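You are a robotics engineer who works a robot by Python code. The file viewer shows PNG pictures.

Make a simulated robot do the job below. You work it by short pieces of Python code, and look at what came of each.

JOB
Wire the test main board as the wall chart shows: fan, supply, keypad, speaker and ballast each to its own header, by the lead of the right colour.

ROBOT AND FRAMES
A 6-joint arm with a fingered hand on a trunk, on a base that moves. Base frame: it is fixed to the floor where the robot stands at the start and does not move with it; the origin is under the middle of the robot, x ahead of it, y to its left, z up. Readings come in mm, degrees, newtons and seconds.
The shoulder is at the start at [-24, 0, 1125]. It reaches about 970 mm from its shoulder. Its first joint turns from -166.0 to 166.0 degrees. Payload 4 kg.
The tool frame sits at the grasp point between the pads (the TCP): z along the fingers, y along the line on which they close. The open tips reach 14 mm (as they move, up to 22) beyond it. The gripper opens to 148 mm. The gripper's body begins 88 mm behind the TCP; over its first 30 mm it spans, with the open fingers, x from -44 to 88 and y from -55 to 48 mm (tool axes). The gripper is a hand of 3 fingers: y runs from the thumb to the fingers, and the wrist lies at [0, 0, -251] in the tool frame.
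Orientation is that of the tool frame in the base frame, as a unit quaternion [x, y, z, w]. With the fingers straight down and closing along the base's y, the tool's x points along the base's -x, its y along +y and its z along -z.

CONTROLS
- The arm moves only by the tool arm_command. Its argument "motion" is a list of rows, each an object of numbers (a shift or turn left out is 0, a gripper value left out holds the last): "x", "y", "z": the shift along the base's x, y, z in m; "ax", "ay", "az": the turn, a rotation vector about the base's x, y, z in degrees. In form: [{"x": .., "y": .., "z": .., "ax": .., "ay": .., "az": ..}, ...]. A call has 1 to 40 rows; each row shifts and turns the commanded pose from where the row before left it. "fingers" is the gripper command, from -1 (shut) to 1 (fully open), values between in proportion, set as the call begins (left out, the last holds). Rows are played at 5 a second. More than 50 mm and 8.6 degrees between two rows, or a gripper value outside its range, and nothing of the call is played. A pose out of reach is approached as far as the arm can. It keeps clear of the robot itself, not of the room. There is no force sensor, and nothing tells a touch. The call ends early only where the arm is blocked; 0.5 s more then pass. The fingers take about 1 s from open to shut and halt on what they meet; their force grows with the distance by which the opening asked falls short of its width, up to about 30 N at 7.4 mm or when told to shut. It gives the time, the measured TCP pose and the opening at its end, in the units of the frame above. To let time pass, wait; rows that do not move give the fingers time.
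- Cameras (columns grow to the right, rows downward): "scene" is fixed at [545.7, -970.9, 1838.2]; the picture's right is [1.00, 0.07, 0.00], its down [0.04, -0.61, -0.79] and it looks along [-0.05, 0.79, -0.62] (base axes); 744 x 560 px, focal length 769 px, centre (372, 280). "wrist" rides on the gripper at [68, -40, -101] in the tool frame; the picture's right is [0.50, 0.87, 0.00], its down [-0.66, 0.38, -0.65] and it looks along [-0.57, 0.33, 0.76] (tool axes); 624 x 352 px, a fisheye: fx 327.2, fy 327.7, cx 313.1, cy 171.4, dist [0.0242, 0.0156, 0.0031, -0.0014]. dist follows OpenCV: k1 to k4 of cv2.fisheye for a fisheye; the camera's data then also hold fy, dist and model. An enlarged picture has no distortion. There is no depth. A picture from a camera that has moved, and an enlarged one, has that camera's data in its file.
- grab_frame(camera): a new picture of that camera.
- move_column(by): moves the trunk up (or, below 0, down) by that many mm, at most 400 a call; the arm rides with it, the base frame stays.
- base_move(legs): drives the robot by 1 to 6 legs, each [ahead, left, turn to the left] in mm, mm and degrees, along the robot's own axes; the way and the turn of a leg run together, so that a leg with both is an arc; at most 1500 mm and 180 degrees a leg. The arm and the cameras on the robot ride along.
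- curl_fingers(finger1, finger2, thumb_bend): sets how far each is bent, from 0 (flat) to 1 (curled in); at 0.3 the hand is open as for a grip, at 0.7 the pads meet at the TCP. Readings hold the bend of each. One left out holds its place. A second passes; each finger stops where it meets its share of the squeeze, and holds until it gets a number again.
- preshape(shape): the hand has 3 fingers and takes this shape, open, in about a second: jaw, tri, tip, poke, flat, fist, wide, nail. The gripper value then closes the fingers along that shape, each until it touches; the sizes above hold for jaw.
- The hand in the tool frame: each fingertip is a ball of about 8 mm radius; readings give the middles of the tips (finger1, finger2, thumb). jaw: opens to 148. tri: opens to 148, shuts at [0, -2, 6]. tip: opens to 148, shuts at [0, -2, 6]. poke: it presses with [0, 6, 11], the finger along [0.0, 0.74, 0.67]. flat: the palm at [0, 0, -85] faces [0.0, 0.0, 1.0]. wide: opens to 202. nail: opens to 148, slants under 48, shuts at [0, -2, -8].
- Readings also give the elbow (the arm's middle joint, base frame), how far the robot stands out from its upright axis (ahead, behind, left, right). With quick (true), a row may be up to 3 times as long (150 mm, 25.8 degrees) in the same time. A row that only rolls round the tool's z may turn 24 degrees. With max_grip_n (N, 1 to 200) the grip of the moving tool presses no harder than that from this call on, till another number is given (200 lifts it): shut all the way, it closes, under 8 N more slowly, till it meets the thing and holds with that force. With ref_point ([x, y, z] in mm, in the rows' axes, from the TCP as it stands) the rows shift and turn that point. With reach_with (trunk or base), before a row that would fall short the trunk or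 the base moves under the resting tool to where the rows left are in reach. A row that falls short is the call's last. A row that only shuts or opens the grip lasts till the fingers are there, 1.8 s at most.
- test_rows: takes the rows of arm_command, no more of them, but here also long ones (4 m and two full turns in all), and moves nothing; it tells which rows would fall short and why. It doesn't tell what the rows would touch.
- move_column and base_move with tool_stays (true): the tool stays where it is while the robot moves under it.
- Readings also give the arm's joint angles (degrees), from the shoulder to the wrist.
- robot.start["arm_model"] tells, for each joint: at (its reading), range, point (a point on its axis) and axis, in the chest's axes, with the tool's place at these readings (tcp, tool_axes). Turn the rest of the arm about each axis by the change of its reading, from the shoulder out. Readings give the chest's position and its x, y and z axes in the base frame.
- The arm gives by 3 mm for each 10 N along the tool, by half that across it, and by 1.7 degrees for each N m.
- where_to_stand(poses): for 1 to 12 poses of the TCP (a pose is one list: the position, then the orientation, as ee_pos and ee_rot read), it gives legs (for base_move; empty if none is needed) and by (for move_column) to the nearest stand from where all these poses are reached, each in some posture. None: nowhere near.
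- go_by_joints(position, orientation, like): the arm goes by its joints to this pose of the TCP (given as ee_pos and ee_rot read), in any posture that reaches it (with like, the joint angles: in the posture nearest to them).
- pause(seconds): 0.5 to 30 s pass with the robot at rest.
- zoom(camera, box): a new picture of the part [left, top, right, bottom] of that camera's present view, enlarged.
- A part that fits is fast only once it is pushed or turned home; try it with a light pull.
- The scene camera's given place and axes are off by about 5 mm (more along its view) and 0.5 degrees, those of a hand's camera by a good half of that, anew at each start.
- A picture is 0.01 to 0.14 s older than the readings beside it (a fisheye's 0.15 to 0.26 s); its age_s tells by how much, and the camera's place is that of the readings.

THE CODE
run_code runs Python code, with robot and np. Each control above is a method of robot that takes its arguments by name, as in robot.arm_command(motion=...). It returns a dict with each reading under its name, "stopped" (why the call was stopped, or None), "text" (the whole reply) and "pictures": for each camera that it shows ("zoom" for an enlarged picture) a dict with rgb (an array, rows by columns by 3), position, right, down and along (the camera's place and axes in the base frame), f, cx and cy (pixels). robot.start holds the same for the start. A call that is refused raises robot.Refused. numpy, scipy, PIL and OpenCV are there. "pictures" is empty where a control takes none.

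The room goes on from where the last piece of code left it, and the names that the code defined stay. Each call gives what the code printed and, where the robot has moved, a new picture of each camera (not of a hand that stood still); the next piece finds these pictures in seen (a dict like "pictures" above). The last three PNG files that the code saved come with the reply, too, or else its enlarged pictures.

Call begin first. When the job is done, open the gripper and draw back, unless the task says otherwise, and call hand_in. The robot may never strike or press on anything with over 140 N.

Request:
begin()

```text
The code runs in /workdir/runs/start0.
t: 0.0
ee_pos: [345.6, -30.5, 1177.3]
ee_rot: [0.0, 1.0, 0.0, 0.0]
gripper_width: 147.9
shape: jaw
bend: [0.3, 0.3, 0.3]
fingertips: [[70.3, 40.6, 6.7], [-70.2, 40.8, 6.1], [0.5, -81.6, 6.0]]
joint angles: [5.4, -8.8, 0.0, 109.7, 0.8, 71.6, -95.6]
elbow: [3.4, 0.5, 1500.3]
trunk travel left (down, up): [-275.0, 42.0]
robot x, y, heading: [1.1, 1.0, -0.2]
stands out: [427.0, 278.0, 337.0, 260.0]
chest position: [-54.5, -0.6, 1129.5]
chest axes: [[0.9912, 0.0, -0.1322], [0.0, 1.0, 0.0], [0.1322, 0.0, 0.9912]]
at 0 s; pictures: scene, wrist
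```

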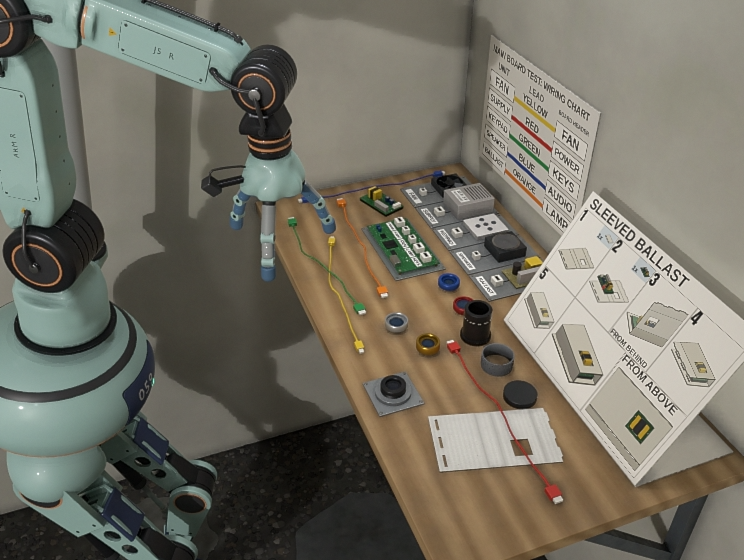

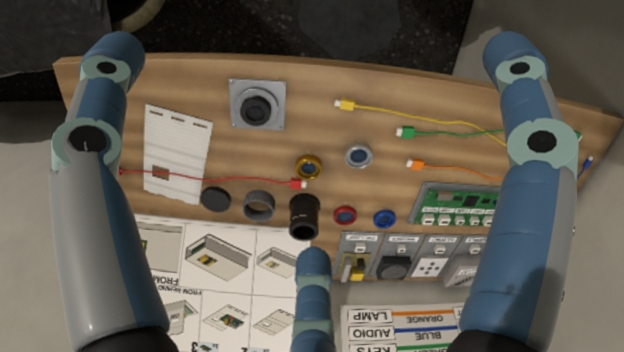

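```python
print(robot.start.keys())
print(robot.start['arm_model'])
for k,v in robot.start['pictures'].items():
    print(k,{a:b for a,b in v.items() if a!='rgb'})
from PIL import Image
def save(p,name): Image.fromarray(p['rgb']).save(name)
r=robot.zoom(camera='scene',box=[470,30,620,250]); save(r['pictures']['zoom'],'a.png')
r=robot.zoom(camera='scene',box=[350,160,550,310]); save(r['pictures']['zoom'],'b.png')
r=robot.zoom(camera='scene',box=[260,160,480,370]); save(r['pictures']['zoom'],'c.png')
print(r['text'], {a:b for a,b in r['pictures']['zoom'].items() if a!='rgb'}, r['pictures']['zoom']['rgb'].shape)
```

```text
dict_keys(['stopped', 'text', 't', 'ee_pos', 'ee_rot', 'gripper_width', 'shape', 'bend', 'fingertips', 'joint angles', 'elbow', 'trunk travel left (down, up)', 'robot x, y, heading', 'stands out', 'chest position', 'chest axes', 'pictures', 'arm_model'])
{'at': [5.41, -8.79, 0.0, 109.67, 0.75, 71.56, -95.6], 'range': [[-164.0, 164.0], [-84.0, 118.0], [0.0, 0.0], [2.0, 147.0], [-164.0, 164.0], [-115.0, 115.0], [-172.0, 172.0]], 'point': [[30.0, 0.0, -167.5], [30.0, 0.0, 0.0], [12.9, 1.6, 111.0], [10.4, 1.9, 375.8], [125.7, -9.1, 392.3], [355.5, -30.8, 347.9], [364.7, -30.8, 278.6]], 'axis': [[0.0, 0.0, -1.0], [0.0942, 0.9956, 0.0], [0.0, 0.0, 0.0], [0.0942, 0.9956, 0.0], [0.9777, -0.0925, -0.1887], [0.0967, 0.9952, 0.0129], [0.1323, 0.0, -0.9912]], 'slides': [False, False, False, False, False, False, False], 'tcp': [388.6, -30.8, 99.5], 'tool_axes': [[-0.9912, 0.0, -0.1323], [0.0, 1.0, 0.0], [0.1323, 0.0, -0.9912]]}
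scene {'position': array([ 545.7, -970.9, 1838.2]), 'right': array([0.9977, 0.0681, 0.    ]), 'down': array([ 0.0419, -0.6144, -0.7879]), 'along': array([-0.0536,  0.7861, -0.6158]), 'f': 769.3, 'cx': 372.0, 'cy': 280.0, 'age_s': 0.02}
wrist {'position': array([ 276.7,  -70.7, 1278.3]), 'right': array([-0.4996,  0.8662,  0.002 ]), 'down': array([0.6562, 0.377 , 0.6536]), 'along': array([ 0.5655,  0.3278, -0.7568]), 'f': 327.2, 'cx': 313.1, 'cy': 171.4, 'fy': 327.7, 'dist': array([ 0.0242,  0.0156,  0.0031, -0.0014]), 'model': 'fisheye', 'age_s': 0.19}
2.67 times; it has an f, cx and cy of its own {'position': array([ 545.7, -970.9, 1838.2]), 'right': array([0.9977, 0.0681, 0.    ]), 'down': array([ 0.0419, -0.6144, -0.7879]), 'along': array([-0.0536,  0.7861, -0.6158]), 'f': 2051.4, 'cx': 377.3, 'cy': 320.0, 'age_s': 0.02} (560, 744, 3)
at 0 s; pictures: a.png, b.png, c.png
```

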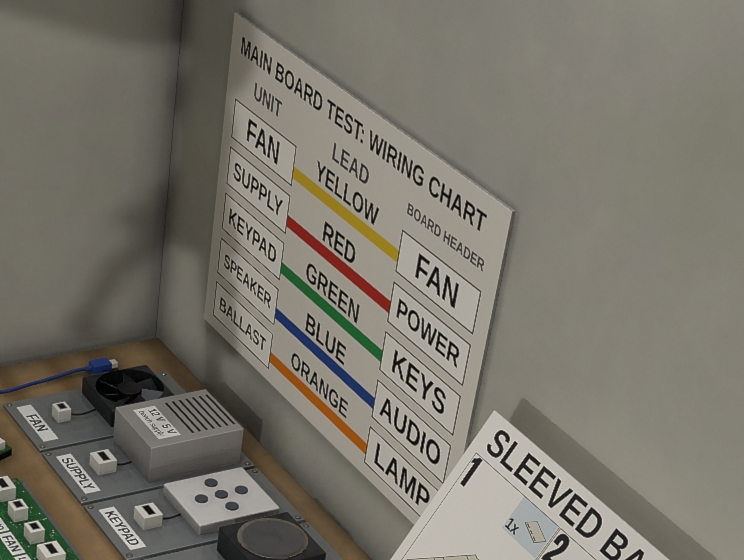

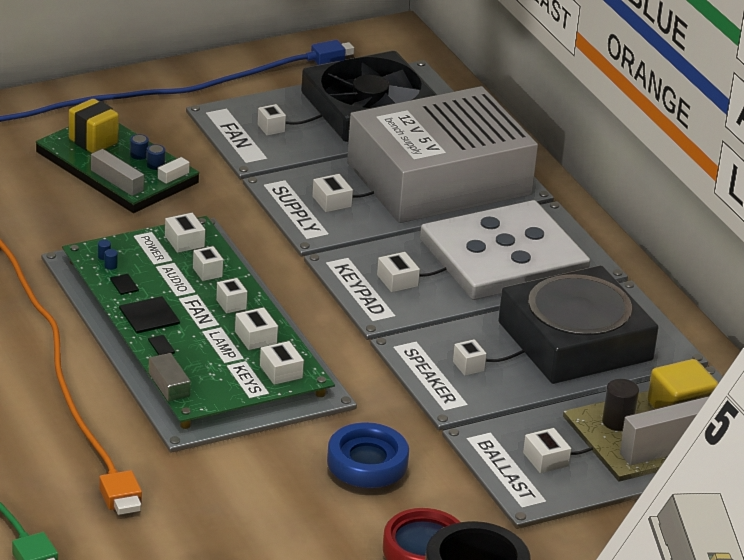

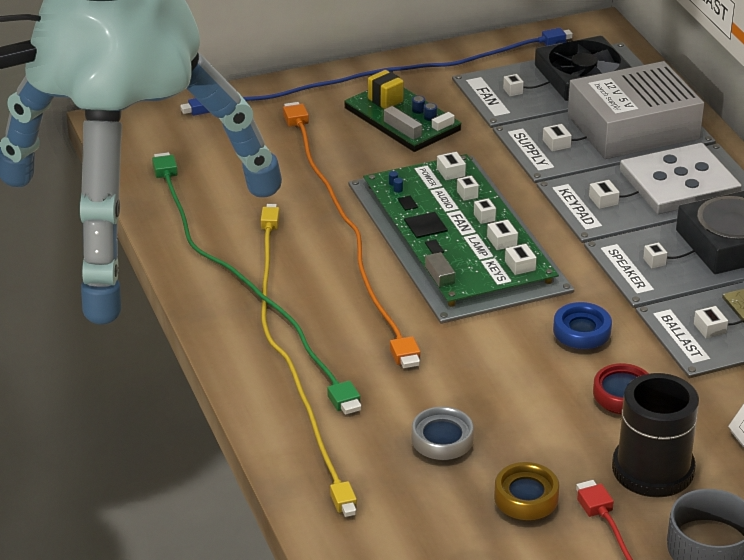

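```python
import cv2
from scipy.spatial.transform import Rotation as Rot
np.set_printoptions(precision=1,suppress=True,linewidth=160)
def ray(p,u,v):
    if p.get('model')=='fisheye':
        K=np.array([[p['f'],0,p['cx']],[0,p['fy'],p['cy']],[0,0,1.]])
        x,y=cv2.fisheye.undistortPoints(np.array([[[u,v]]],float),K,np.array(p['dist'],float))[0,0]
    else:
        x=(u-p['cx'])/p['f']; y=(v-p['cy'])/p.get('fy',p['f'])
    d=x*np.array(p['right'])+y*np.array(p['down'])+np.array(p['along'])
    return np.array(p['position'],float),d/np.linalg.norm(d)
def proj(p,X):
    X=np.atleast_2d(np.array(X,float))-np.array(p['position'])
    c=np.stack([X@p['right'],X@p['down'],X@p['along']],1)
    if p.get('model')=='fisheye':
        K=np.array([[p['f'],0,p['cx']],[0,p['fy'],p['cy']],[0,0,1.]])
        return cv2.fisheye.distortPoints((c[:,:2]/c[:,2:])[None],K,np.array(p['dist'],float))[0]
    return np.stack([p['f']*c[:,0]/c[:,2]+p['cx'],p['f']*c[:,1]/c[:,2]+p['cy']],1)
def onz(p,u,v,z):
    o,d=ray(p,u,v); return o+d*(z-o[2])/d[2]
def tri(*obs):
    A=np.zeros((3,3));b=np.zeros(3);R=[]
    for p,u,v in obs:
        o,d=ray(p,u,v);M=np.eye(3)-np.outer(d,d);A+=M;b+=M@o;R.append((o,M))
    X=np.linalg.solve(A,b)
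    return X,np.array([np.linalg.norm(M@(X-o)) for o,M in R])
S0=robot.start['pictures']['scene'];W0=robot.start['pictures']['wrist']
for n,a,b in [('yel',(360,346),(346,105)),('grn',(361,309),(407,132)),('org',(383,292),(416,165)),('red',(453,346),(299,184)),('silver',(397,321),(358,156)),('gold',(428,342),(308,167)),('corner',(258,203),(622,117))]:
    print(n,tri((S0,*a),(W0,*b)))
r=robot.zoom(camera='scene',box=[380,200,450,270]); save(r['pictures']['zoom'],'a.png')
r=robot.zoom(camera='scene',box=[330,270,480,370]); save(r['pictures']['zoom'],'b.png')
r=robot.zoom(camera='wrist',box=[320,80,520,290]); save(r['pictures']['zoom'],'c.png')
print(r['text'], {a:b for a,b in r['pictures']['zoom'].items() if a!='rgb'}, r['pictures']['zoom']['rgb'].shape)
```

```text
yel (array([453.8,  87.8, 854.1]), array([3.9, 3.9]))
grn (array([446.1, 201.3, 849.1]), array([3.7, 3.7]))
org (array([487.4, 254.7, 854.3]), array([5.4, 5.4]))
red (array([627.6, 102.6, 853.1]), array([4.7, 4.7]))
silver (array([519.2, 153. , 863.2]), array([3.1, 3.1]))
gold (array([579.1,  94.4, 865. ]), array([2.3, 2.3]))
corner (array([151.1, 639.6, 808.8]), array([2.7, 2.7]))
2.51 times; it has an f, cx and cy of its own {'position': array([ 276.7,  -70.7, 1278.3]), 'right': array([-0.5,  0.9,  0. ]), 'down': array([0.7, 0.4, 0.7]), 'along': array([ 0.6,  0.3, -0.8]), 'f': 821.6, 'cx': -7.3, 'cy': 268.5, 'age_s': 0.19} (624, 624, 3)
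at 0 s; pictures: a.png, b.png, c.png
```

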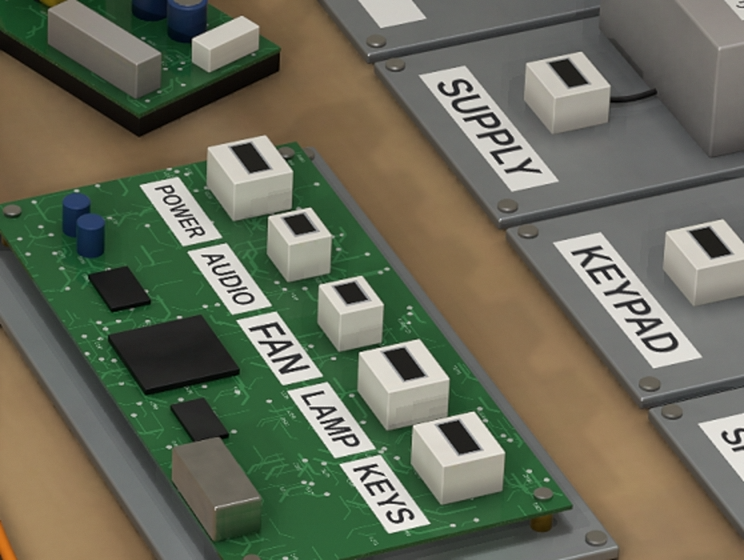

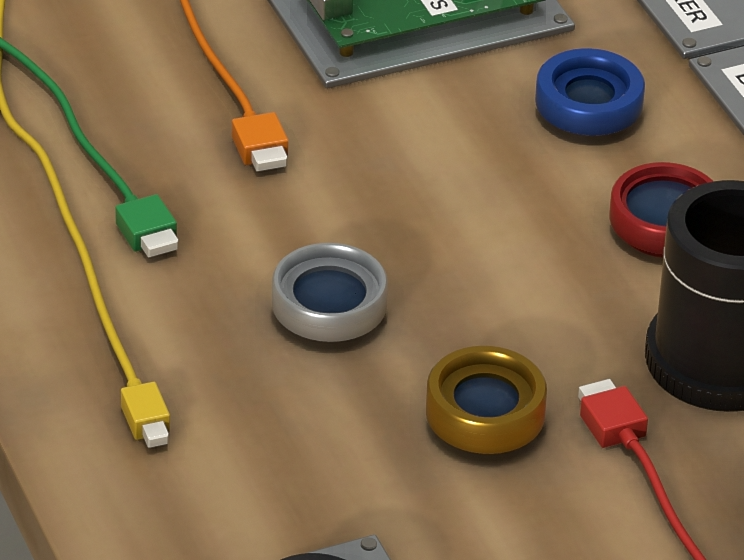

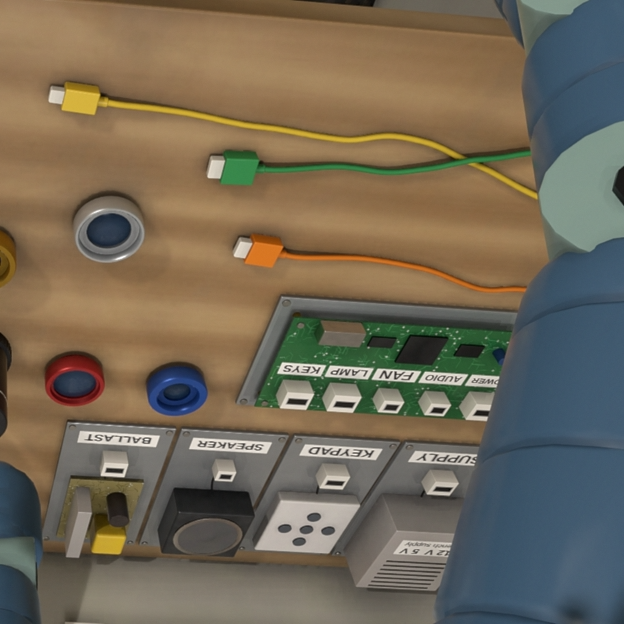

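```python
def ortho(p,x0,x1,y0,y1,z,s=1.0,grid=50):
    # image: right = -y, up = +x
    ys=np.arange(y1,y0,-1/s); xs=np.arange(x1,x0,-1/s)
    Y,X=np.meshgrid(ys,xs)
    P=np.stack([X.ravel(),Y.ravel(),np.full(X.size,z)],1)
    uv=proj(p,P).astype(np.float32).reshape(X.shape+(2,))
    im=cv2.remap(p['rgb'],uv[...,0],uv[...,1],cv2.INTER_CUBIC)
    im=np.ascontiguousarray(im)
    if grid:
        for x in np.arange(np.ceil(x0/grid)*grid,x1,grid):
            r_=int(round((x1-x)*s)); cv2.line(im,(0,r_),(8,r_),(255,255,0),1); cv2.putText(im,str(int(x)),(10,r_+4),0,0.4,(255,255,0),1)
            for y in np.arange(np.ceil(y0/grid)*grid,y1,grid):
                c=int(round((y1-y)*s)); cv2.circle(im,(c,r_),1,(0,255,255),-1)
        for y in np.arange(np.ceil(y0/grid)*grid,y1,grid):
            c=int(round((y1-y)*s)); cv2.line(im,(c,0),(c,8),(255,255,0),1); cv2.putText(im,str(int(y)),(c-12,20),0,0.4,(255,255,0),1)
    return im
Z0=robot.zoom(camera='scene',box=[240,150,640,560])['pictures']['zoom']
Image.fromarray(ortho(S0,150,1050,-400,850,848,0.9)).save('a.png')
print(onz(S0,258,203,848),onz(S0,425,558,848),onz(S0,460,163,848),onz(S0,743,455,848))
```

```text
[166.5 573.6 848. ] [ 579.  -345.5  848. ] [653.8 800.6 848. ] [1090.1 -125.   848. ]
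at 0 s; pictures: a.png
```

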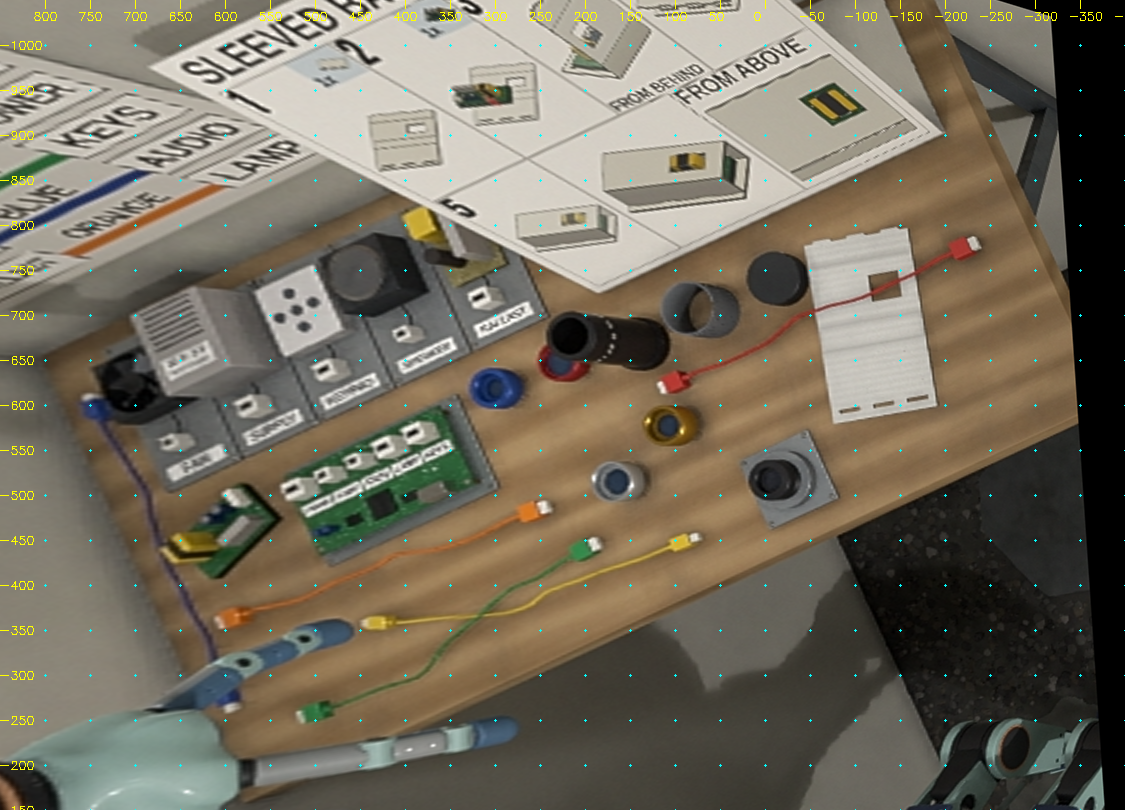

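```python
import time,datetime
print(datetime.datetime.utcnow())
def rd(r): print('t',r['t'],r['ee_pos'],r['ee_rot'],'w',r['gripper_width'],'bend',r['bend'],r['fingertips'],r['stopped'])
for sh in ['jaw','tip','nail']:
    r=robot.preshape(shape=sh); print(sh); rd(r)
    for g in [0,-0.4,-0.6,-0.8,-1]:
        r=robot.arm_command(motion=[{}]*3,fingers=g); print(g,r['gripper_width'],r['bend'],r['fingertips'])
        if g==-0.8:
            z=robot.zoom(camera='scene',box=[190,120,350,300]); save(z['pictures']['zoom'],sh+'.png')
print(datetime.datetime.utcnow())
```

```text
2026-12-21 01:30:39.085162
jaw
t 0.9 [345.6, -30.5, 1177.3] [0.0, 1.0, 0.0, 0.0] w 147.9 bend [0.3, 0.3, 0.3] [[70.3, 40.6, 6.7], [-70.2, 40.8, 6.1], [0.5, -81.6, 6.0]] None
0 74.3 [0.5, 0.5, 0.5] [[38.9, 22.5, 6.6], [-39.6, 22.5, 6.2], [-1.0, -44.8, 5.2]]
-0.4 43.2 [0.59, 0.59, 0.58] [[24.5, 14.3, 5.4], [-24.8, 13.5, 5.3], [-0.2, -29.2, 5.7]]
-0.6 30.4 [0.62, 0.62, 0.62] [[18.9, 11.1, 6.4], [-18.8, 11.1, 5.4], [0.4, -23.1, 6.5]]
-0.8 12.8 [0.66, 0.66, 0.67] [[12.9, 7.2, 5.7], [-12.6, 6.3, 5.9], [-0.2, -15.4, 6.2]]
-1 0.0 [0.71, 0.71, 0.7] [[5.0, 3.2, 6.7], [-4.6, 2.7, 5.9], [-0.4, -5.0, 5.5]]
tip
t 10.2 [345.6, -30.5, 1177.3] [0.0, 1.0, 0.0, 0.0] w 138.7 bend [0.34, 0.34, 0.32] [[63.2, 36.7, 8.7], [-63.0, 36.8, 8.1], [0.1, -78.1, 7.8]] None
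0 72.4 [0.5, 0.5, 0.5] [[38.0, 22.1, 6.3], [-38.7, 22.0, 5.2], [-0.3, -45.2, 6.8]]
-0.4 42.2 [0.58, 0.58, 0.59] [[26.4, 14.4, 5.3], [-25.7, 15.1, 6.4], [-0.3, -29.4, 5.8]]
-0.6 29.5 [0.63, 0.63, 0.62] [[18.5, 10.8, 6.2], [-18.8, 11.0, 6.0], [-0.2, -21.7, 5.3]]
-0.8 13.0 [0.67, 0.67, 0.66] [[12.3, 7.0, 6.0], [-12.0, 6.6, 6.0], [0.2, -14.0, 5.9]]
-1 0.0 [0.71, 0.71, 0.7] [[5.0, 4.3, 4.8], [-4.6, 3.7, 4.6], [0.3, -5.2, 5.2]]
nail
t 18.9 [345.6, -30.5, 1177.3] [0.0, 1.0, 0.0, 0.0] w 136.2 bend [0.35, 0.35, 0.33] [[62.5, 36.4, 8.7], [-62.5, 35.8, 9.0], [-0.5, -78.8, 6.7]] None
0 73.7 [0.5, 0.5, 0.5] [[38.5, 22.1, 4.9], [-38.9, 22.2, 6.0], [-0.8, -44.8, 5.7]]
-0.4 42.2 [0.62, 0.62, 0.51] [[25.9, 14.7, -8.2], [-25.8, 14.4, -7.8], [0.1, -30.1, -7.9]]
-0.6 28.2 [0.67, 0.67, 0.55] [[19.6, 10.9, -7.0], [-19.7, 11.6, -8.4], [0.0, -23.0, -8.2]]
-0.8 14.0 [0.72, 0.72, 0.59] [[13.5, 8.0, -7.4], [-12.9, 8.0, -7.7], [0.6, -15.4, -8.3]]
-1 0.0 [0.75, 0.75, 0.84] [[4.8, 3.4, -9.8], [-4.5, 4.1, -8.8], [0.1, -5.2, -9.1]]
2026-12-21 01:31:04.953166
at 27 s; pictures: scene, wrist, jaw.png, tip.png, nail.png
```

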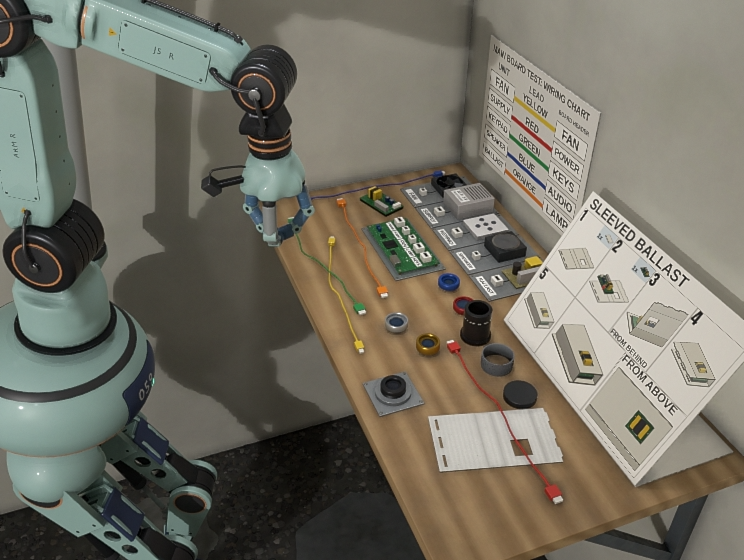

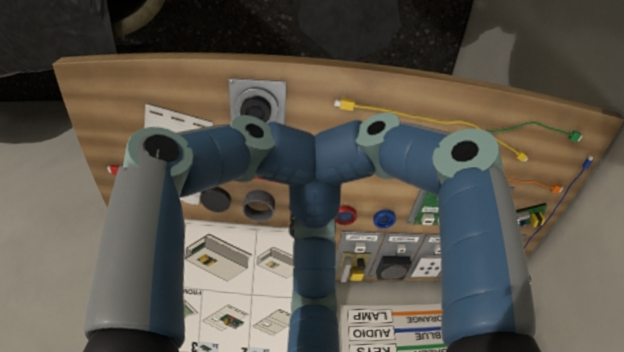

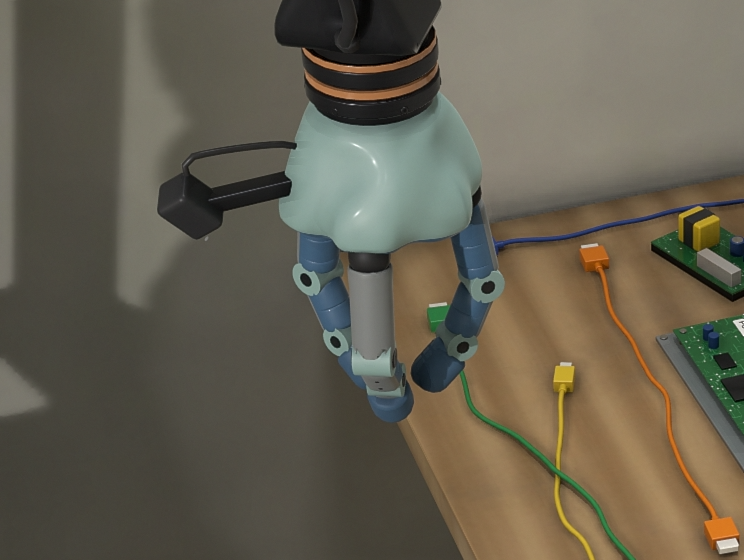

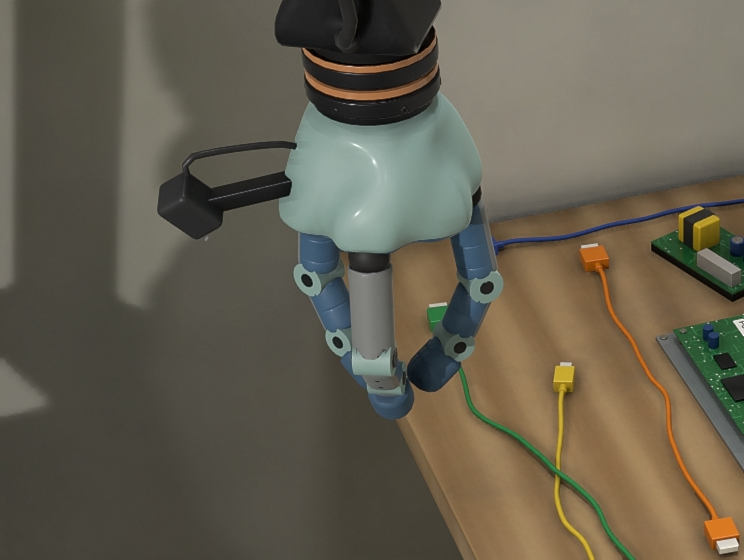

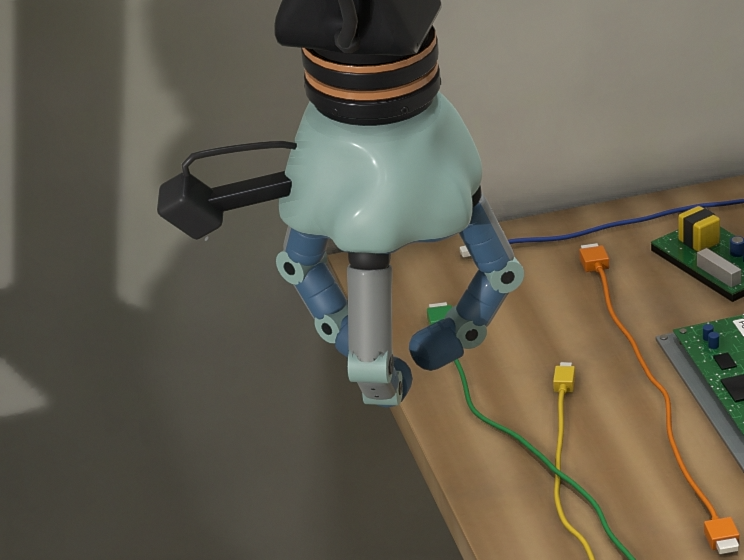

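```python
r=robot.preshape(shape='jaw')
for b in [(0.6,0.6,0.3),(0.64,0.64,0.1),(0.68,0.68,0.0),(0.7,0.7,0.55),(0.75,0.75,0.5),(0.85,0.85,0.4),(0.6,0.6,1.0),(0.62,0.62,0.62)]:
    r=robot.curl_fingers(finger1=b[0],finger2=b[1],thumb_bend=b[2]); print(b,r['gripper_width'],r['bend'],r['fingertips'])
    if b==(0.6,0.6,1.0):
        z=robot.zoom(camera='scene',box=[220,160,330,270]); save(z['pictures']['zoom'],'c.png')
z=robot.zoom(camera='scene',box=[220,160,330,270]); save(z['pictures']['zoom'],'a.png')
z=robot.zoom(camera='wrist',box=[190,50,440,300]); save(z['pictures']['zoom'],'b.png')
```

```text
(0.6, 0.6, 0.3) 85.5 [0.58, 0.58, 0.32] [[25.4, 13.9, 6.6], [-24.7, 14.2, 7.5], [0.1, -82.6, 6.7]]
(0.64, 0.64, 0.1) 105.5 [0.64, 0.64, 0.3] [[15.6, 10.5, 6.1], [-16.7, 10.2, 6.0], [0.8, -107.9, -10.1]]
(0.68, 0.68, 0.0) 108.9 [0.68, 0.68, 0.22] [[11.3, 6.1, 5.9], [-9.5, 6.6, 6.5], [0.0, -115.7, -16.7]]
(0.7, 0.7, 0.55) 29.0 [0.7, 0.7, 0.55] [[7.7, 3.7, 5.9], [-7.1, 4.1, 6.3], [-0.3, -39.9, 7.6]]
(0.75, 0.75, 0.5) 30.6 [0.72, 0.72, 0.5] [[5.4, 1.6, 1.9], [-5.5, -0.2, 2.4], [0.6, -44.8, 6.2]]
(0.85, 0.85, 0.4) 45.0 [0.75, 0.74, 0.42] [[4.6, -3.5, -1.6], [-6.5, -5.4, -2.4], [-0.2, -63.0, 6.0]]
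(0.6, 0.6, 1.0) 23.3 [0.6, 0.6, 0.91] [[22.7, 13.3, 5.9], [-22.8, 13.1, 5.8], [-0.3, 20.3, -24.7]]
(0.62, 0.62, 0.62) 22.2 [0.62, 0.62, 0.62] [[20.4, 11.4, 5.6], [-19.9, 11.7, 5.6], [-0.4, -19.6, 3.7]]
at 38 s; pictures: scene, wrist, c.png, a.png, b.png
```

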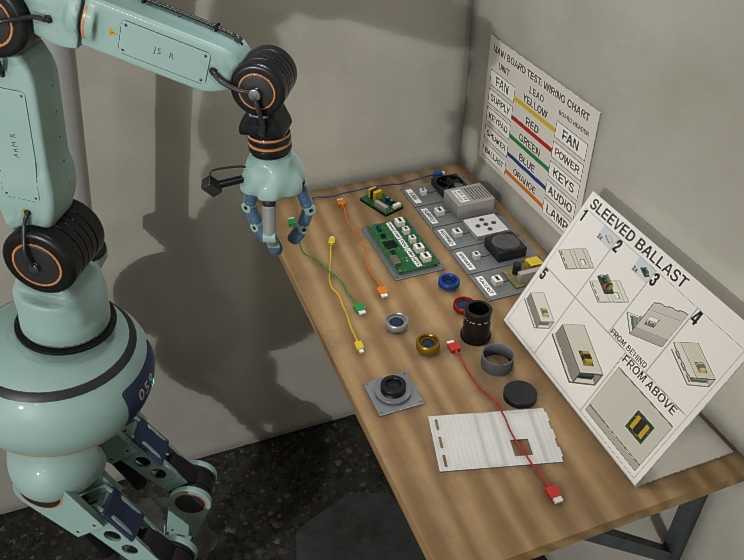

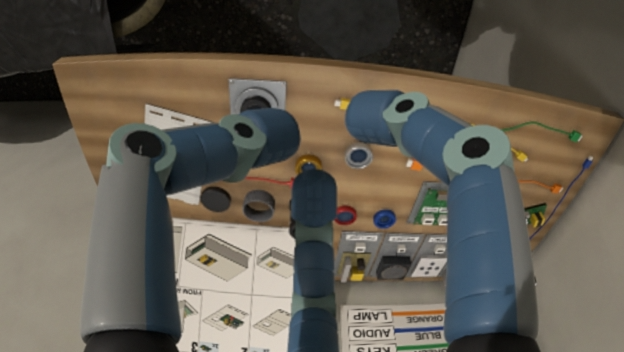

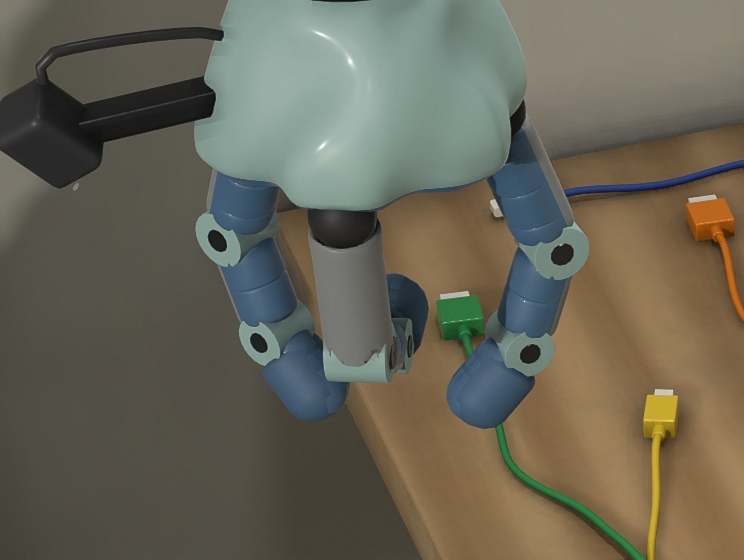

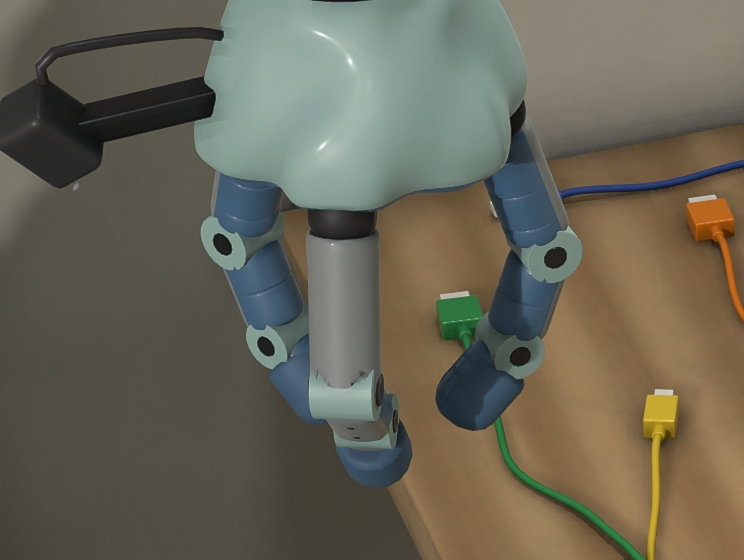

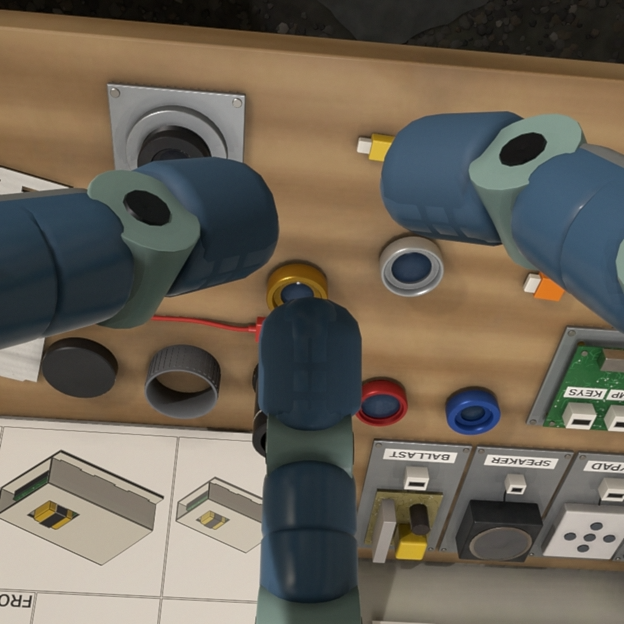

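```python
TH=np.radians(24.2)
def setT(th):
    global TH,RT
    TH=th; RT=np.array([[np.cos(TH),-np.sin(TH),0],[np.sin(TH),np.cos(TH),0],[0,0,1]])
setT(TH)
def toT(X): return np.array(X,float)@RT
def frT(X): return np.array(X,float)@RT.T
for n,u,v,z in [('floorwall',165,470,0),('floorwall',345,415,0),('tab',258,203,848),('tab',425,558,848),('tab',460,163,848),('tab',743,455,848),('sign foot',505,320,848),('sign foot',637,484,848)]:
    print(n,toT(onz(S0,u,v,z)))
# rays to the sign top corners and wall chart
for n,u,v in [('signtop',593,192),('chart tl',492,35),('chart bl',480,152),('chart tr',601,113),('corner',472,10),('corner',464,150)]:
    o,d=ray(S0,u,v); o=toT(o); d=toT(d)
    print(n,[o+d*(D-o[0])/d[0] for D in (880,920,960)])
z=robot.zoom(camera='scene',box=[0,200,360,560]); save(z['pictures']['zoom'],'a.png')
```

```text
floorwall [ 27.6 455.1   0. ]
floorwall [594.5 474.8   0. ]
tab [387.  454.9 848. ]
tab [ 386.5 -552.5  848. ]
tab [924.6 462.3 848. ]
tab [ 943.  -560.9  848. ]
sign foot [ 739.6 -130.8  848. ]
sign foot [ 747.8 -549.4  848. ]
signtop [array([ 880. , -139. , 1115.1]), array([ 920. ,  -89.2, 1078.1]), array([ 960. ,  -39.5, 1041. ])]
chart tl [array([ 880. ,  280.7, 1254.4]), array([ 920. ,  352. , 1224.5]), array([ 960. ,  423.3, 1194.6])]
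chart bl [array([880. , 283.4, 979.8]), array([920. , 354.8, 935.8]), array([960. , 426.2, 891.8])]
chart tr [array([ 880. , -117.7, 1258.8]), array([ 920. ,  -66.9, 1229.1]), array([ 960. ,  -16.1, 1199.4])]
corner [array([ 880. ,  378.4, 1275.3]), array([ 920. ,  454.7, 1246.4]), array([ 960. ,  530.9, 1217.6])]
corner [array([880. , 362.2, 945. ]), array([920. , 437.6, 899.2]), array([960. , 513. , 853.4])]
at 38 s; pictures: a.png
```

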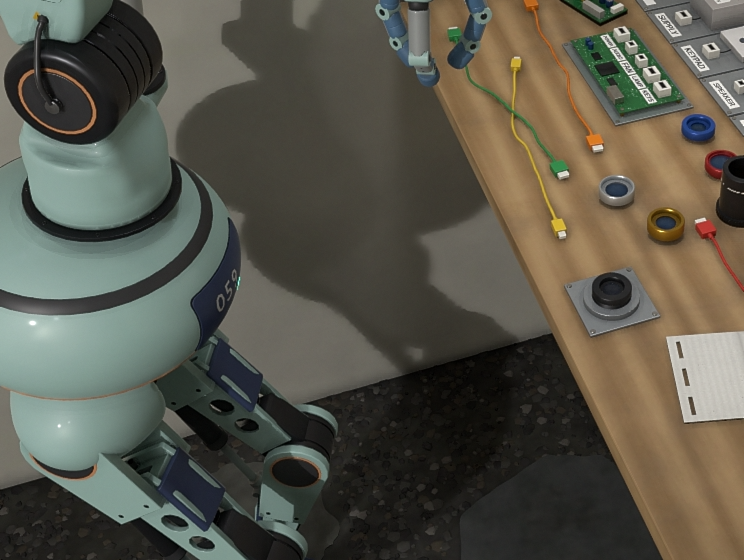

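```python
r=robot.preshape(shape='jaw')
r=robot.base_move(legs=[[0,0,24.4],[110,50,0]]); print(r['text'])
```

```text
t: 42.2
ee_pos: [404.0, 207.6, 1175.9]
ee_rot: [-0.213, 0.977, 0.0, 0.0]
gripper_width: 146.3
shape: jaw
bend: [0.3, 0.3, 0.3]
fingertips: [[70.6, 40.7, 5.4], [-71.2, 40.7, 6.1], [-0.3, -81.6, 5.8]]
joint angles: [5.4, -8.8, 0.0, 109.7, 0.8, 71.6, -95.6]
elbow: [80.6, 92.2, 1501.4]
trunk travel left (down, up): [-275.0, 42.0]
robot x, y, heading: [76.5, 95.1, 24.7]
stands out: [428.0, 277.0, 337.0, 260.0]
chest position: [27.9, 70.3, 1129.6]
chest axes: [[0.9008, 0.4133, -0.1329], [-0.417, 0.9089, -0.0001], [0.1207, 0.0555, 0.9911]]
at 42 s; pictures: scene, wrist
```

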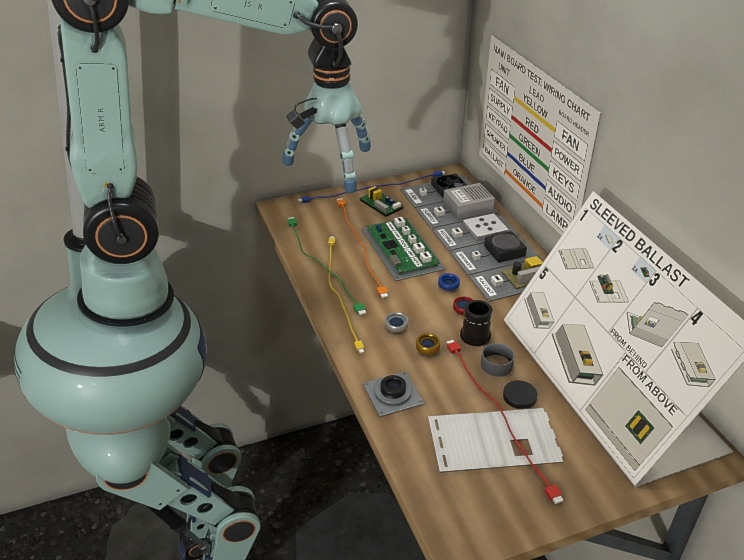

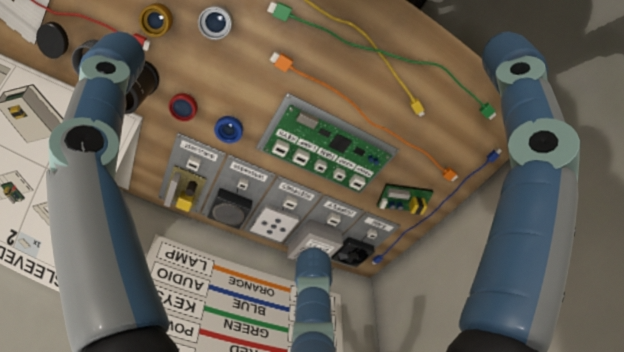

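```python
from scipy.spatial.transform import Slerp
from scipy.optimize import least_squares
AM=robot.start['arm_model']
ST={'r':r}
def upd(r):
    if 'ee_pos' in r: ST['r']=r
    return r
def cur():
    r=ST['r']; return toT(r['ee_pos']), RT.T@Rot.from_quat(r['ee_rot']).as_matrix()
def ori(psi,tau=0,roll=0):
    p=np.radians(psi); t=np.array([np.cos(p),np.sin(p),0]); z=np.array([0,0,-1.]); y=-t; x=np.cross(y,z)
    R0=np.stack([x,y,z],1)
    return R0@Rot.from_euler('x',tau,degrees=True).as_matrix()@Rot.from_euler('z',roll,degrees=True).as_matrix()
def fk(q,r=None,pts=False):
    r=r or ST['r']
    C=np.array(r['chest axes']).T; c=np.array(r['chest position'])
    Rm=np.eye(3); t=np.zeros(3); P=[]
    for i in range(7):
        a=np.array(AM['axis'][i]); p=np.array(AM['point'][i])
        P.append(toT(c+C@(Rm@p+t)))
        if i==2: continue
        Ri=Rot.from_rotvec(a/np.linalg.norm(a)*np.radians(q[i]-AM['at'][i])).as_matrix()
        t=t+Rm@(p-Ri@p); Rm=Rm@Ri
    pos=toT(c+C@(Rm@np.array(AM['tcp'])+t)); R=RT.T@C@Rm@np.array(AM['tool_axes']).T
    return (pos,R,P) if pts else (pos,R)
IDX=[0,1,3,4,5,6]
def ik(pos,R,q0=None):
    q0=np.array(ST['r']['joint angles'] if q0 is None else q0,float)
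    def f(v):
        q=np.zeros(7);q[IDX]=v; p,Rr=fk(q)
        return np.r_[(p-pos)/5,np.degrees(Rot.from_matrix(Rr@R.T).as_rotvec())]
    s=least_squares(f,q0[IDX]); q=np.zeros(7); q[IDX]=s.x
    ok=all(AM['range'][i][0]<=q[i]<=AM['range'][i][1] for i in IDX) and s.cost<0.1
    return q,ok
def rows_to(p0,R0,p1,R1,step=25,astep=6,ref=None):
    ref=np.zeros(3) if ref is None else np.array(ref,float)
    rv=Rot.from_matrix(R1@R0.T).as_rotvec(); ang=np.degrees(np.linalg.norm(rv))
    a0=p0+R0@ref; a1=p1+R1@ref
    n=max(1,int(np.ceil(max(np.linalg.norm(a1-a0)/step,np.linalg.norm(p1-p0)/step,ang/astep))))
    rows=[];pp=p0
    for k in range(1,n+1):
        Rk=Rot.from_rotvec(rv*k/n).as_matrix()@R0; pk=a0+(a1-a0)*k/n-Rk@ref
        d=frT(pk-pp)/1000; w=np.degrees(frT(rv/n)); pp=pk
        rows.append(dict(x=float(d[0]),y=float(d[1]),z=float(d[2]),ax=float(w[0]),ay=float(w[1]),az=float(w[2])))
    return rows
def play(rows,**kw):
    for i in range(0,len(rows),40):
        r=upd(robot.arm_command(motion=rows[i:i+40],**kw))
        if r['stopped']: print('STOPPED',r['stopped']); ST['stop']=True; return r
    ST['stop']=False
    return r
def go(p=None,R=None,step=25,astep=6,ref=None,fix=True,**kw):
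    # p is the place of the tool point ref (TCP if None), table frame
    p0,R0=cur(); R=R0 if R is None else R
    rf=np.zeros(3) if ref is None else np.array(ref,float)
    p=p0+R0@rf if p is None else np.array(p,float)
    p1=p-R@rf
    r=play(rows_to(p0,R0,p1,R,step,astep,ref),**kw)
    if ST['stop']: raise RuntimeError('stopped: '+str(r['stopped']))
    if fix:
        p0,R0=cur(); e=np.linalg.norm(p1-p0); a=np.degrees(np.linalg.norm(Rot.from_matrix(R@R0.T).as_rotvec()))
        if e>1.0 or a>0.6:
            r=play(rows_to(p0,R0,p1,R,step,astep,ref))
    return r
def rel(d,n=1,**kw):
    v=frT(np.array(d,float))/1000/n
    return play([dict(x=float(v[0]),y=float(v[1]),z=float(v[2]))]*n,**kw)
def st():
    p,R=cur(); r=ST['r']; print('t',r['t'],'p',p,'z',np.round(R[:,2],3).tolist(),'q',r['joint angles'],'tips',r['fingertips'])
def cT(p):
    p=dict(p)
    for k in('position','right','down','along'): p[k]=toT(p[k])
    return p
def zoom(cam,box,name=None):
    p=cT(robot.zoom(camera=cam,box=[int(round(b)) for b in box])['pictures']['zoom'])
    if name: save(p,name)
    return p
def grab(cam): return cT(robot.grab_frame(camera=cam)['pictures'][cam])
print(cur(),fk(ST['r']['joint angles']))
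print(ori(180,-30))
for nm,p,R in [('fan',[775,355,890],ori(180,-30)),('fan0',[775,355,890],ori(180,0)),('bal',[780,-25,890],ori(180,-30)),('pick-90',[480,0,858],ori(-90,55)),('pick90',[480,250,858],ori(90,55)),('pick180',[480,200,858],ori(180,45)),('look',[600,160,1000],ori(180,0))]:
    q,ok=ik(np.array(p,float),R,[0,10,0,100,0,70,0] if 'pick' not in nm else [0,10,0,100,0,70,{'pick-90':-90,'pick90':90,'pick180':0}[nm]]); print(nm,q,ok)
```

```text
(array([ 453.6,   23.7, 1175.9]), array([[-1., -0.,  0.],
       [-0.,  1.,  0.],
       [ 0.,  0., -1.]])) (array([ 452.5,   25.3, 1176.5]), array([[-1., -0., -0.],
       [-0.,  1.,  0.],
       [ 0.,  0., -1.]]))
[[ 0.   0.9  0.5]
 [ 1.  -0.  -0. ]
 [ 0.   0.5 -0.9]]
fan [-27.8  52.7   0.   67.3 -34.6  30.4  53.8] True
fan0 [-23.4  76.1   0.   12.1  -3.1  81.9  23.9] False
bal [  8.3  42.9   0.   86.6  20.5  13.9 -26.1] True
pick-90 [-20.   43.8   0.  116.9 -63.8  62.2 -11.8] True
pick90 [  1.6  42.1   0.  122.3  83.4  55.8   9.7] True
pick180 [-13.8  52.8   0.   80.6   8.7  83.2  10.3] True
look [-11.7  23.8   0.   95.3  -1.9  53.5  13.2] True
at 42 s; pictures: none, as the robot has not moved
```

```python
CAMP=np.array([68,-40,-101.]); CAMA=np.array([-0.57,0.33,0.76]); CAMA/=np.linalg.norm(CAMA)
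def lookpose(X,R,dist): return np.array(X,float)-R@CAMA*dist-R@CAMP
def zat(cam,X,half,name=None,base=None):
    p=base or grab(cam); u,v=proj(p,X)[0]; H,W=p['rgb'].shape[:2]
    hx=half; hy=half*(560/744 if cam=='scene' else 1)
    u=np.clip(u,hx,W-hx); v=np.clip(v,hy,H-hy)
    return zoom(cam,[u-hx,v-hy,u+hx,v+hy],name)
R=ori(180,0)
p=lookpose([665,160,880],R,220); print(p)
go([560,150,1100],R); go(p,R); st()
A1=zat('wrist',[665,160,880],150,'a.png'); A1b=zat('wrist',[665,110,880],52,'b.png'); A1c=zat('wrist',[665,215,880],70,'c.png')
```

```text
[632.8 216.7 945.3]
t 49.3 p [631.7 216.5 944.5] z [-0.001, -0.003, -1.0] q [-16.7, 34.3, 0.0, 86.6, -3.0, 51.8, 18.8] tips [[70.6, 40.7, 5.4], [-71.2, 40.7, 6.1], [-0.3, -81.6, 5.8]]
at 49 s; pictures: scene, wrist, a.png, b.png, c.png
```

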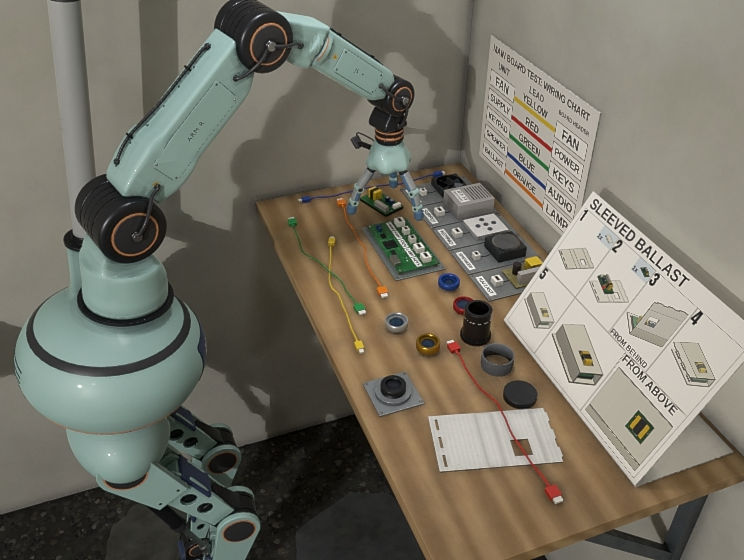

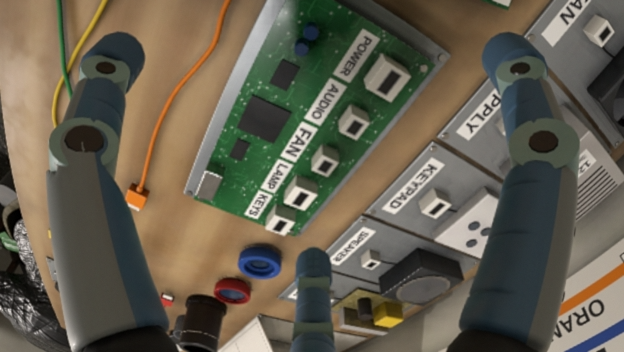

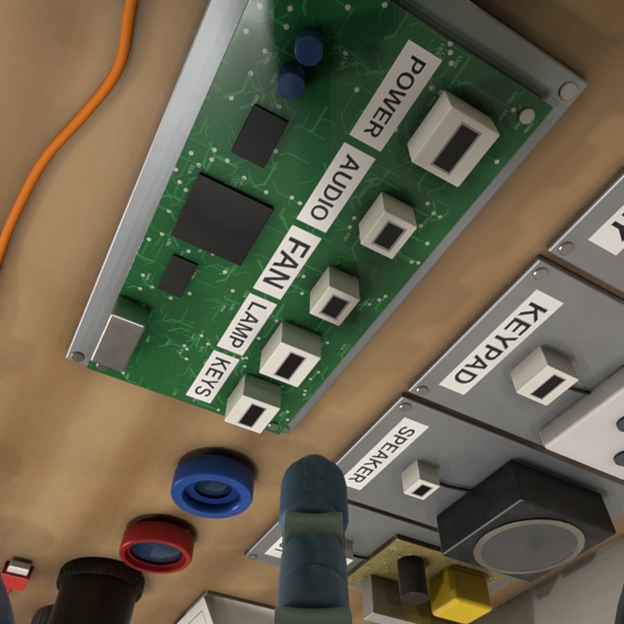

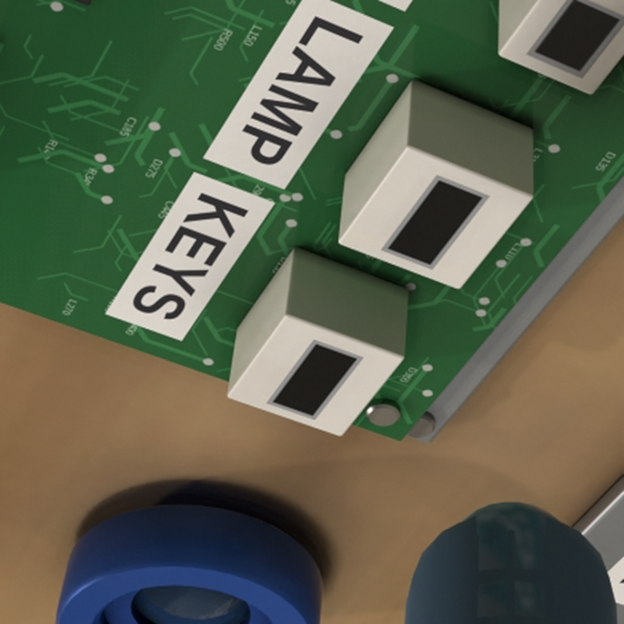

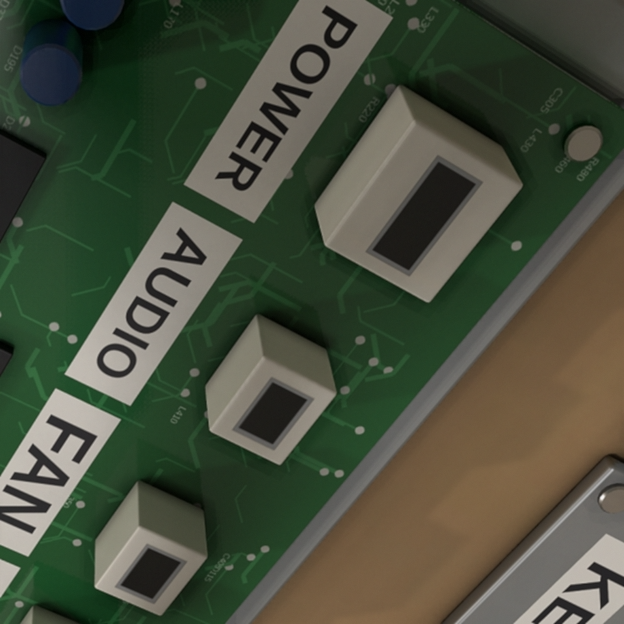

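```python
VIEWS=[]
def keep(p):
    p['tool']=cur(); VIEWS.append(p); return p
for a in (A1,A1b,A1c): keep(a)
UN=[[773,355,868],[775,260,868],[777,165,868],[780,70,868],[783,-25,868]]
BD=[[665,235,880],[665,198,880],[665,160,880],[665,124,880],[665,87,880]]
def shoot():
    b=grab('wrist'); n=0
    for X in [BD[0],BD[2],BD[4]]+UN:
        u,v=proj(b,X)[0]
        if 60<u<564 and 30<v<322 and (np.array(X)-b['position'])@b['along']>50:
            keep(zat('wrist',X,60,base=b)); n+=1
    return b
ims=[]
for psi,tau,X,dist in [(180,-30,[720,180,875],240),(-120,0,[720,180,875],240),(-60,0,[700,160,875],240),(-120,0,[740,30,875],240)]:
    R=ori(psi,tau); p=lookpose(X,R,dist); p[2]=max(p[2],975); print(p,ik(p,R))
    go(p,R); st(); ims.append(shoot()['rgb'])
Image.fromarray(np.vstack([np.hstack(ims[:2]),np.hstack(ims[2:])])).save('a.png'); print(len(VIEWS))
```

```text
[646.3 248.  975. ] (array([-24.2,  23.5,   0. , 108.7, -49.8,  19.4,  68.1]), np.True_)
t 51.8 p [645.6 247.5 976.6] z [0.499, 0.0, -0.867] q [-24.4, 23.5, 0.0, 108.7, -50.1, 19.5, 68.7] tips [[70.6, 40.7, 5.4], [-71.2, 40.7, 6.1], [-0.3, -81.6, 5.8]]
[641.7 180.5 975. ] (array([-12.8,  31.7,   0. ,  85.7,  -2. ,  55.2, -45.7]), np.True_)
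t 55.0 p [641.6 181.  976.8] z [0.005, -0.003, -1.0] q [-12.9, 31.8, 0.0, 85.6, -2.3, 55.0, -45.7] tips [[70.6, 40.7, 5.4], [-71.2, 40.7, 6.1], [-0.3, -81.6, 5.8]]
[660.5  92.4 975. ] (array([  -3.5,   32.3,    0. ,   84.1,   -0.6,   55.9, -115.8]), np.True_)
t 57.8 p [661.3  92.1 974.1] z [-0.002, -0.002, -1.0] q [-3.7, 32.7, 0.0, 83.8, -0.7, 56.1, -115.4] tips [[70.6, 40.7, 5.4], [-71.2, 40.7, 6.1], [-0.3, -81.6, 5.8]]
[661.7  30.5 975. ] (array([  2.8,  32.4,   0. ,  84. ,   0.4,  56. , -62.6]), np.True_)
t 60.8 p [663.9  29.9 975. ] z [0.003, -0.008, -1.0] q [2.7, 32.6, 0.0, 83.8, -0.1, 55.8, -62.2] tips [[70.6, 40.7, 5.4], [-71.2, 40.7, 6.1], [-0.3, -81.6, 5.8]]
31
at 61 s; pictures: scene, wrist, a.png
```

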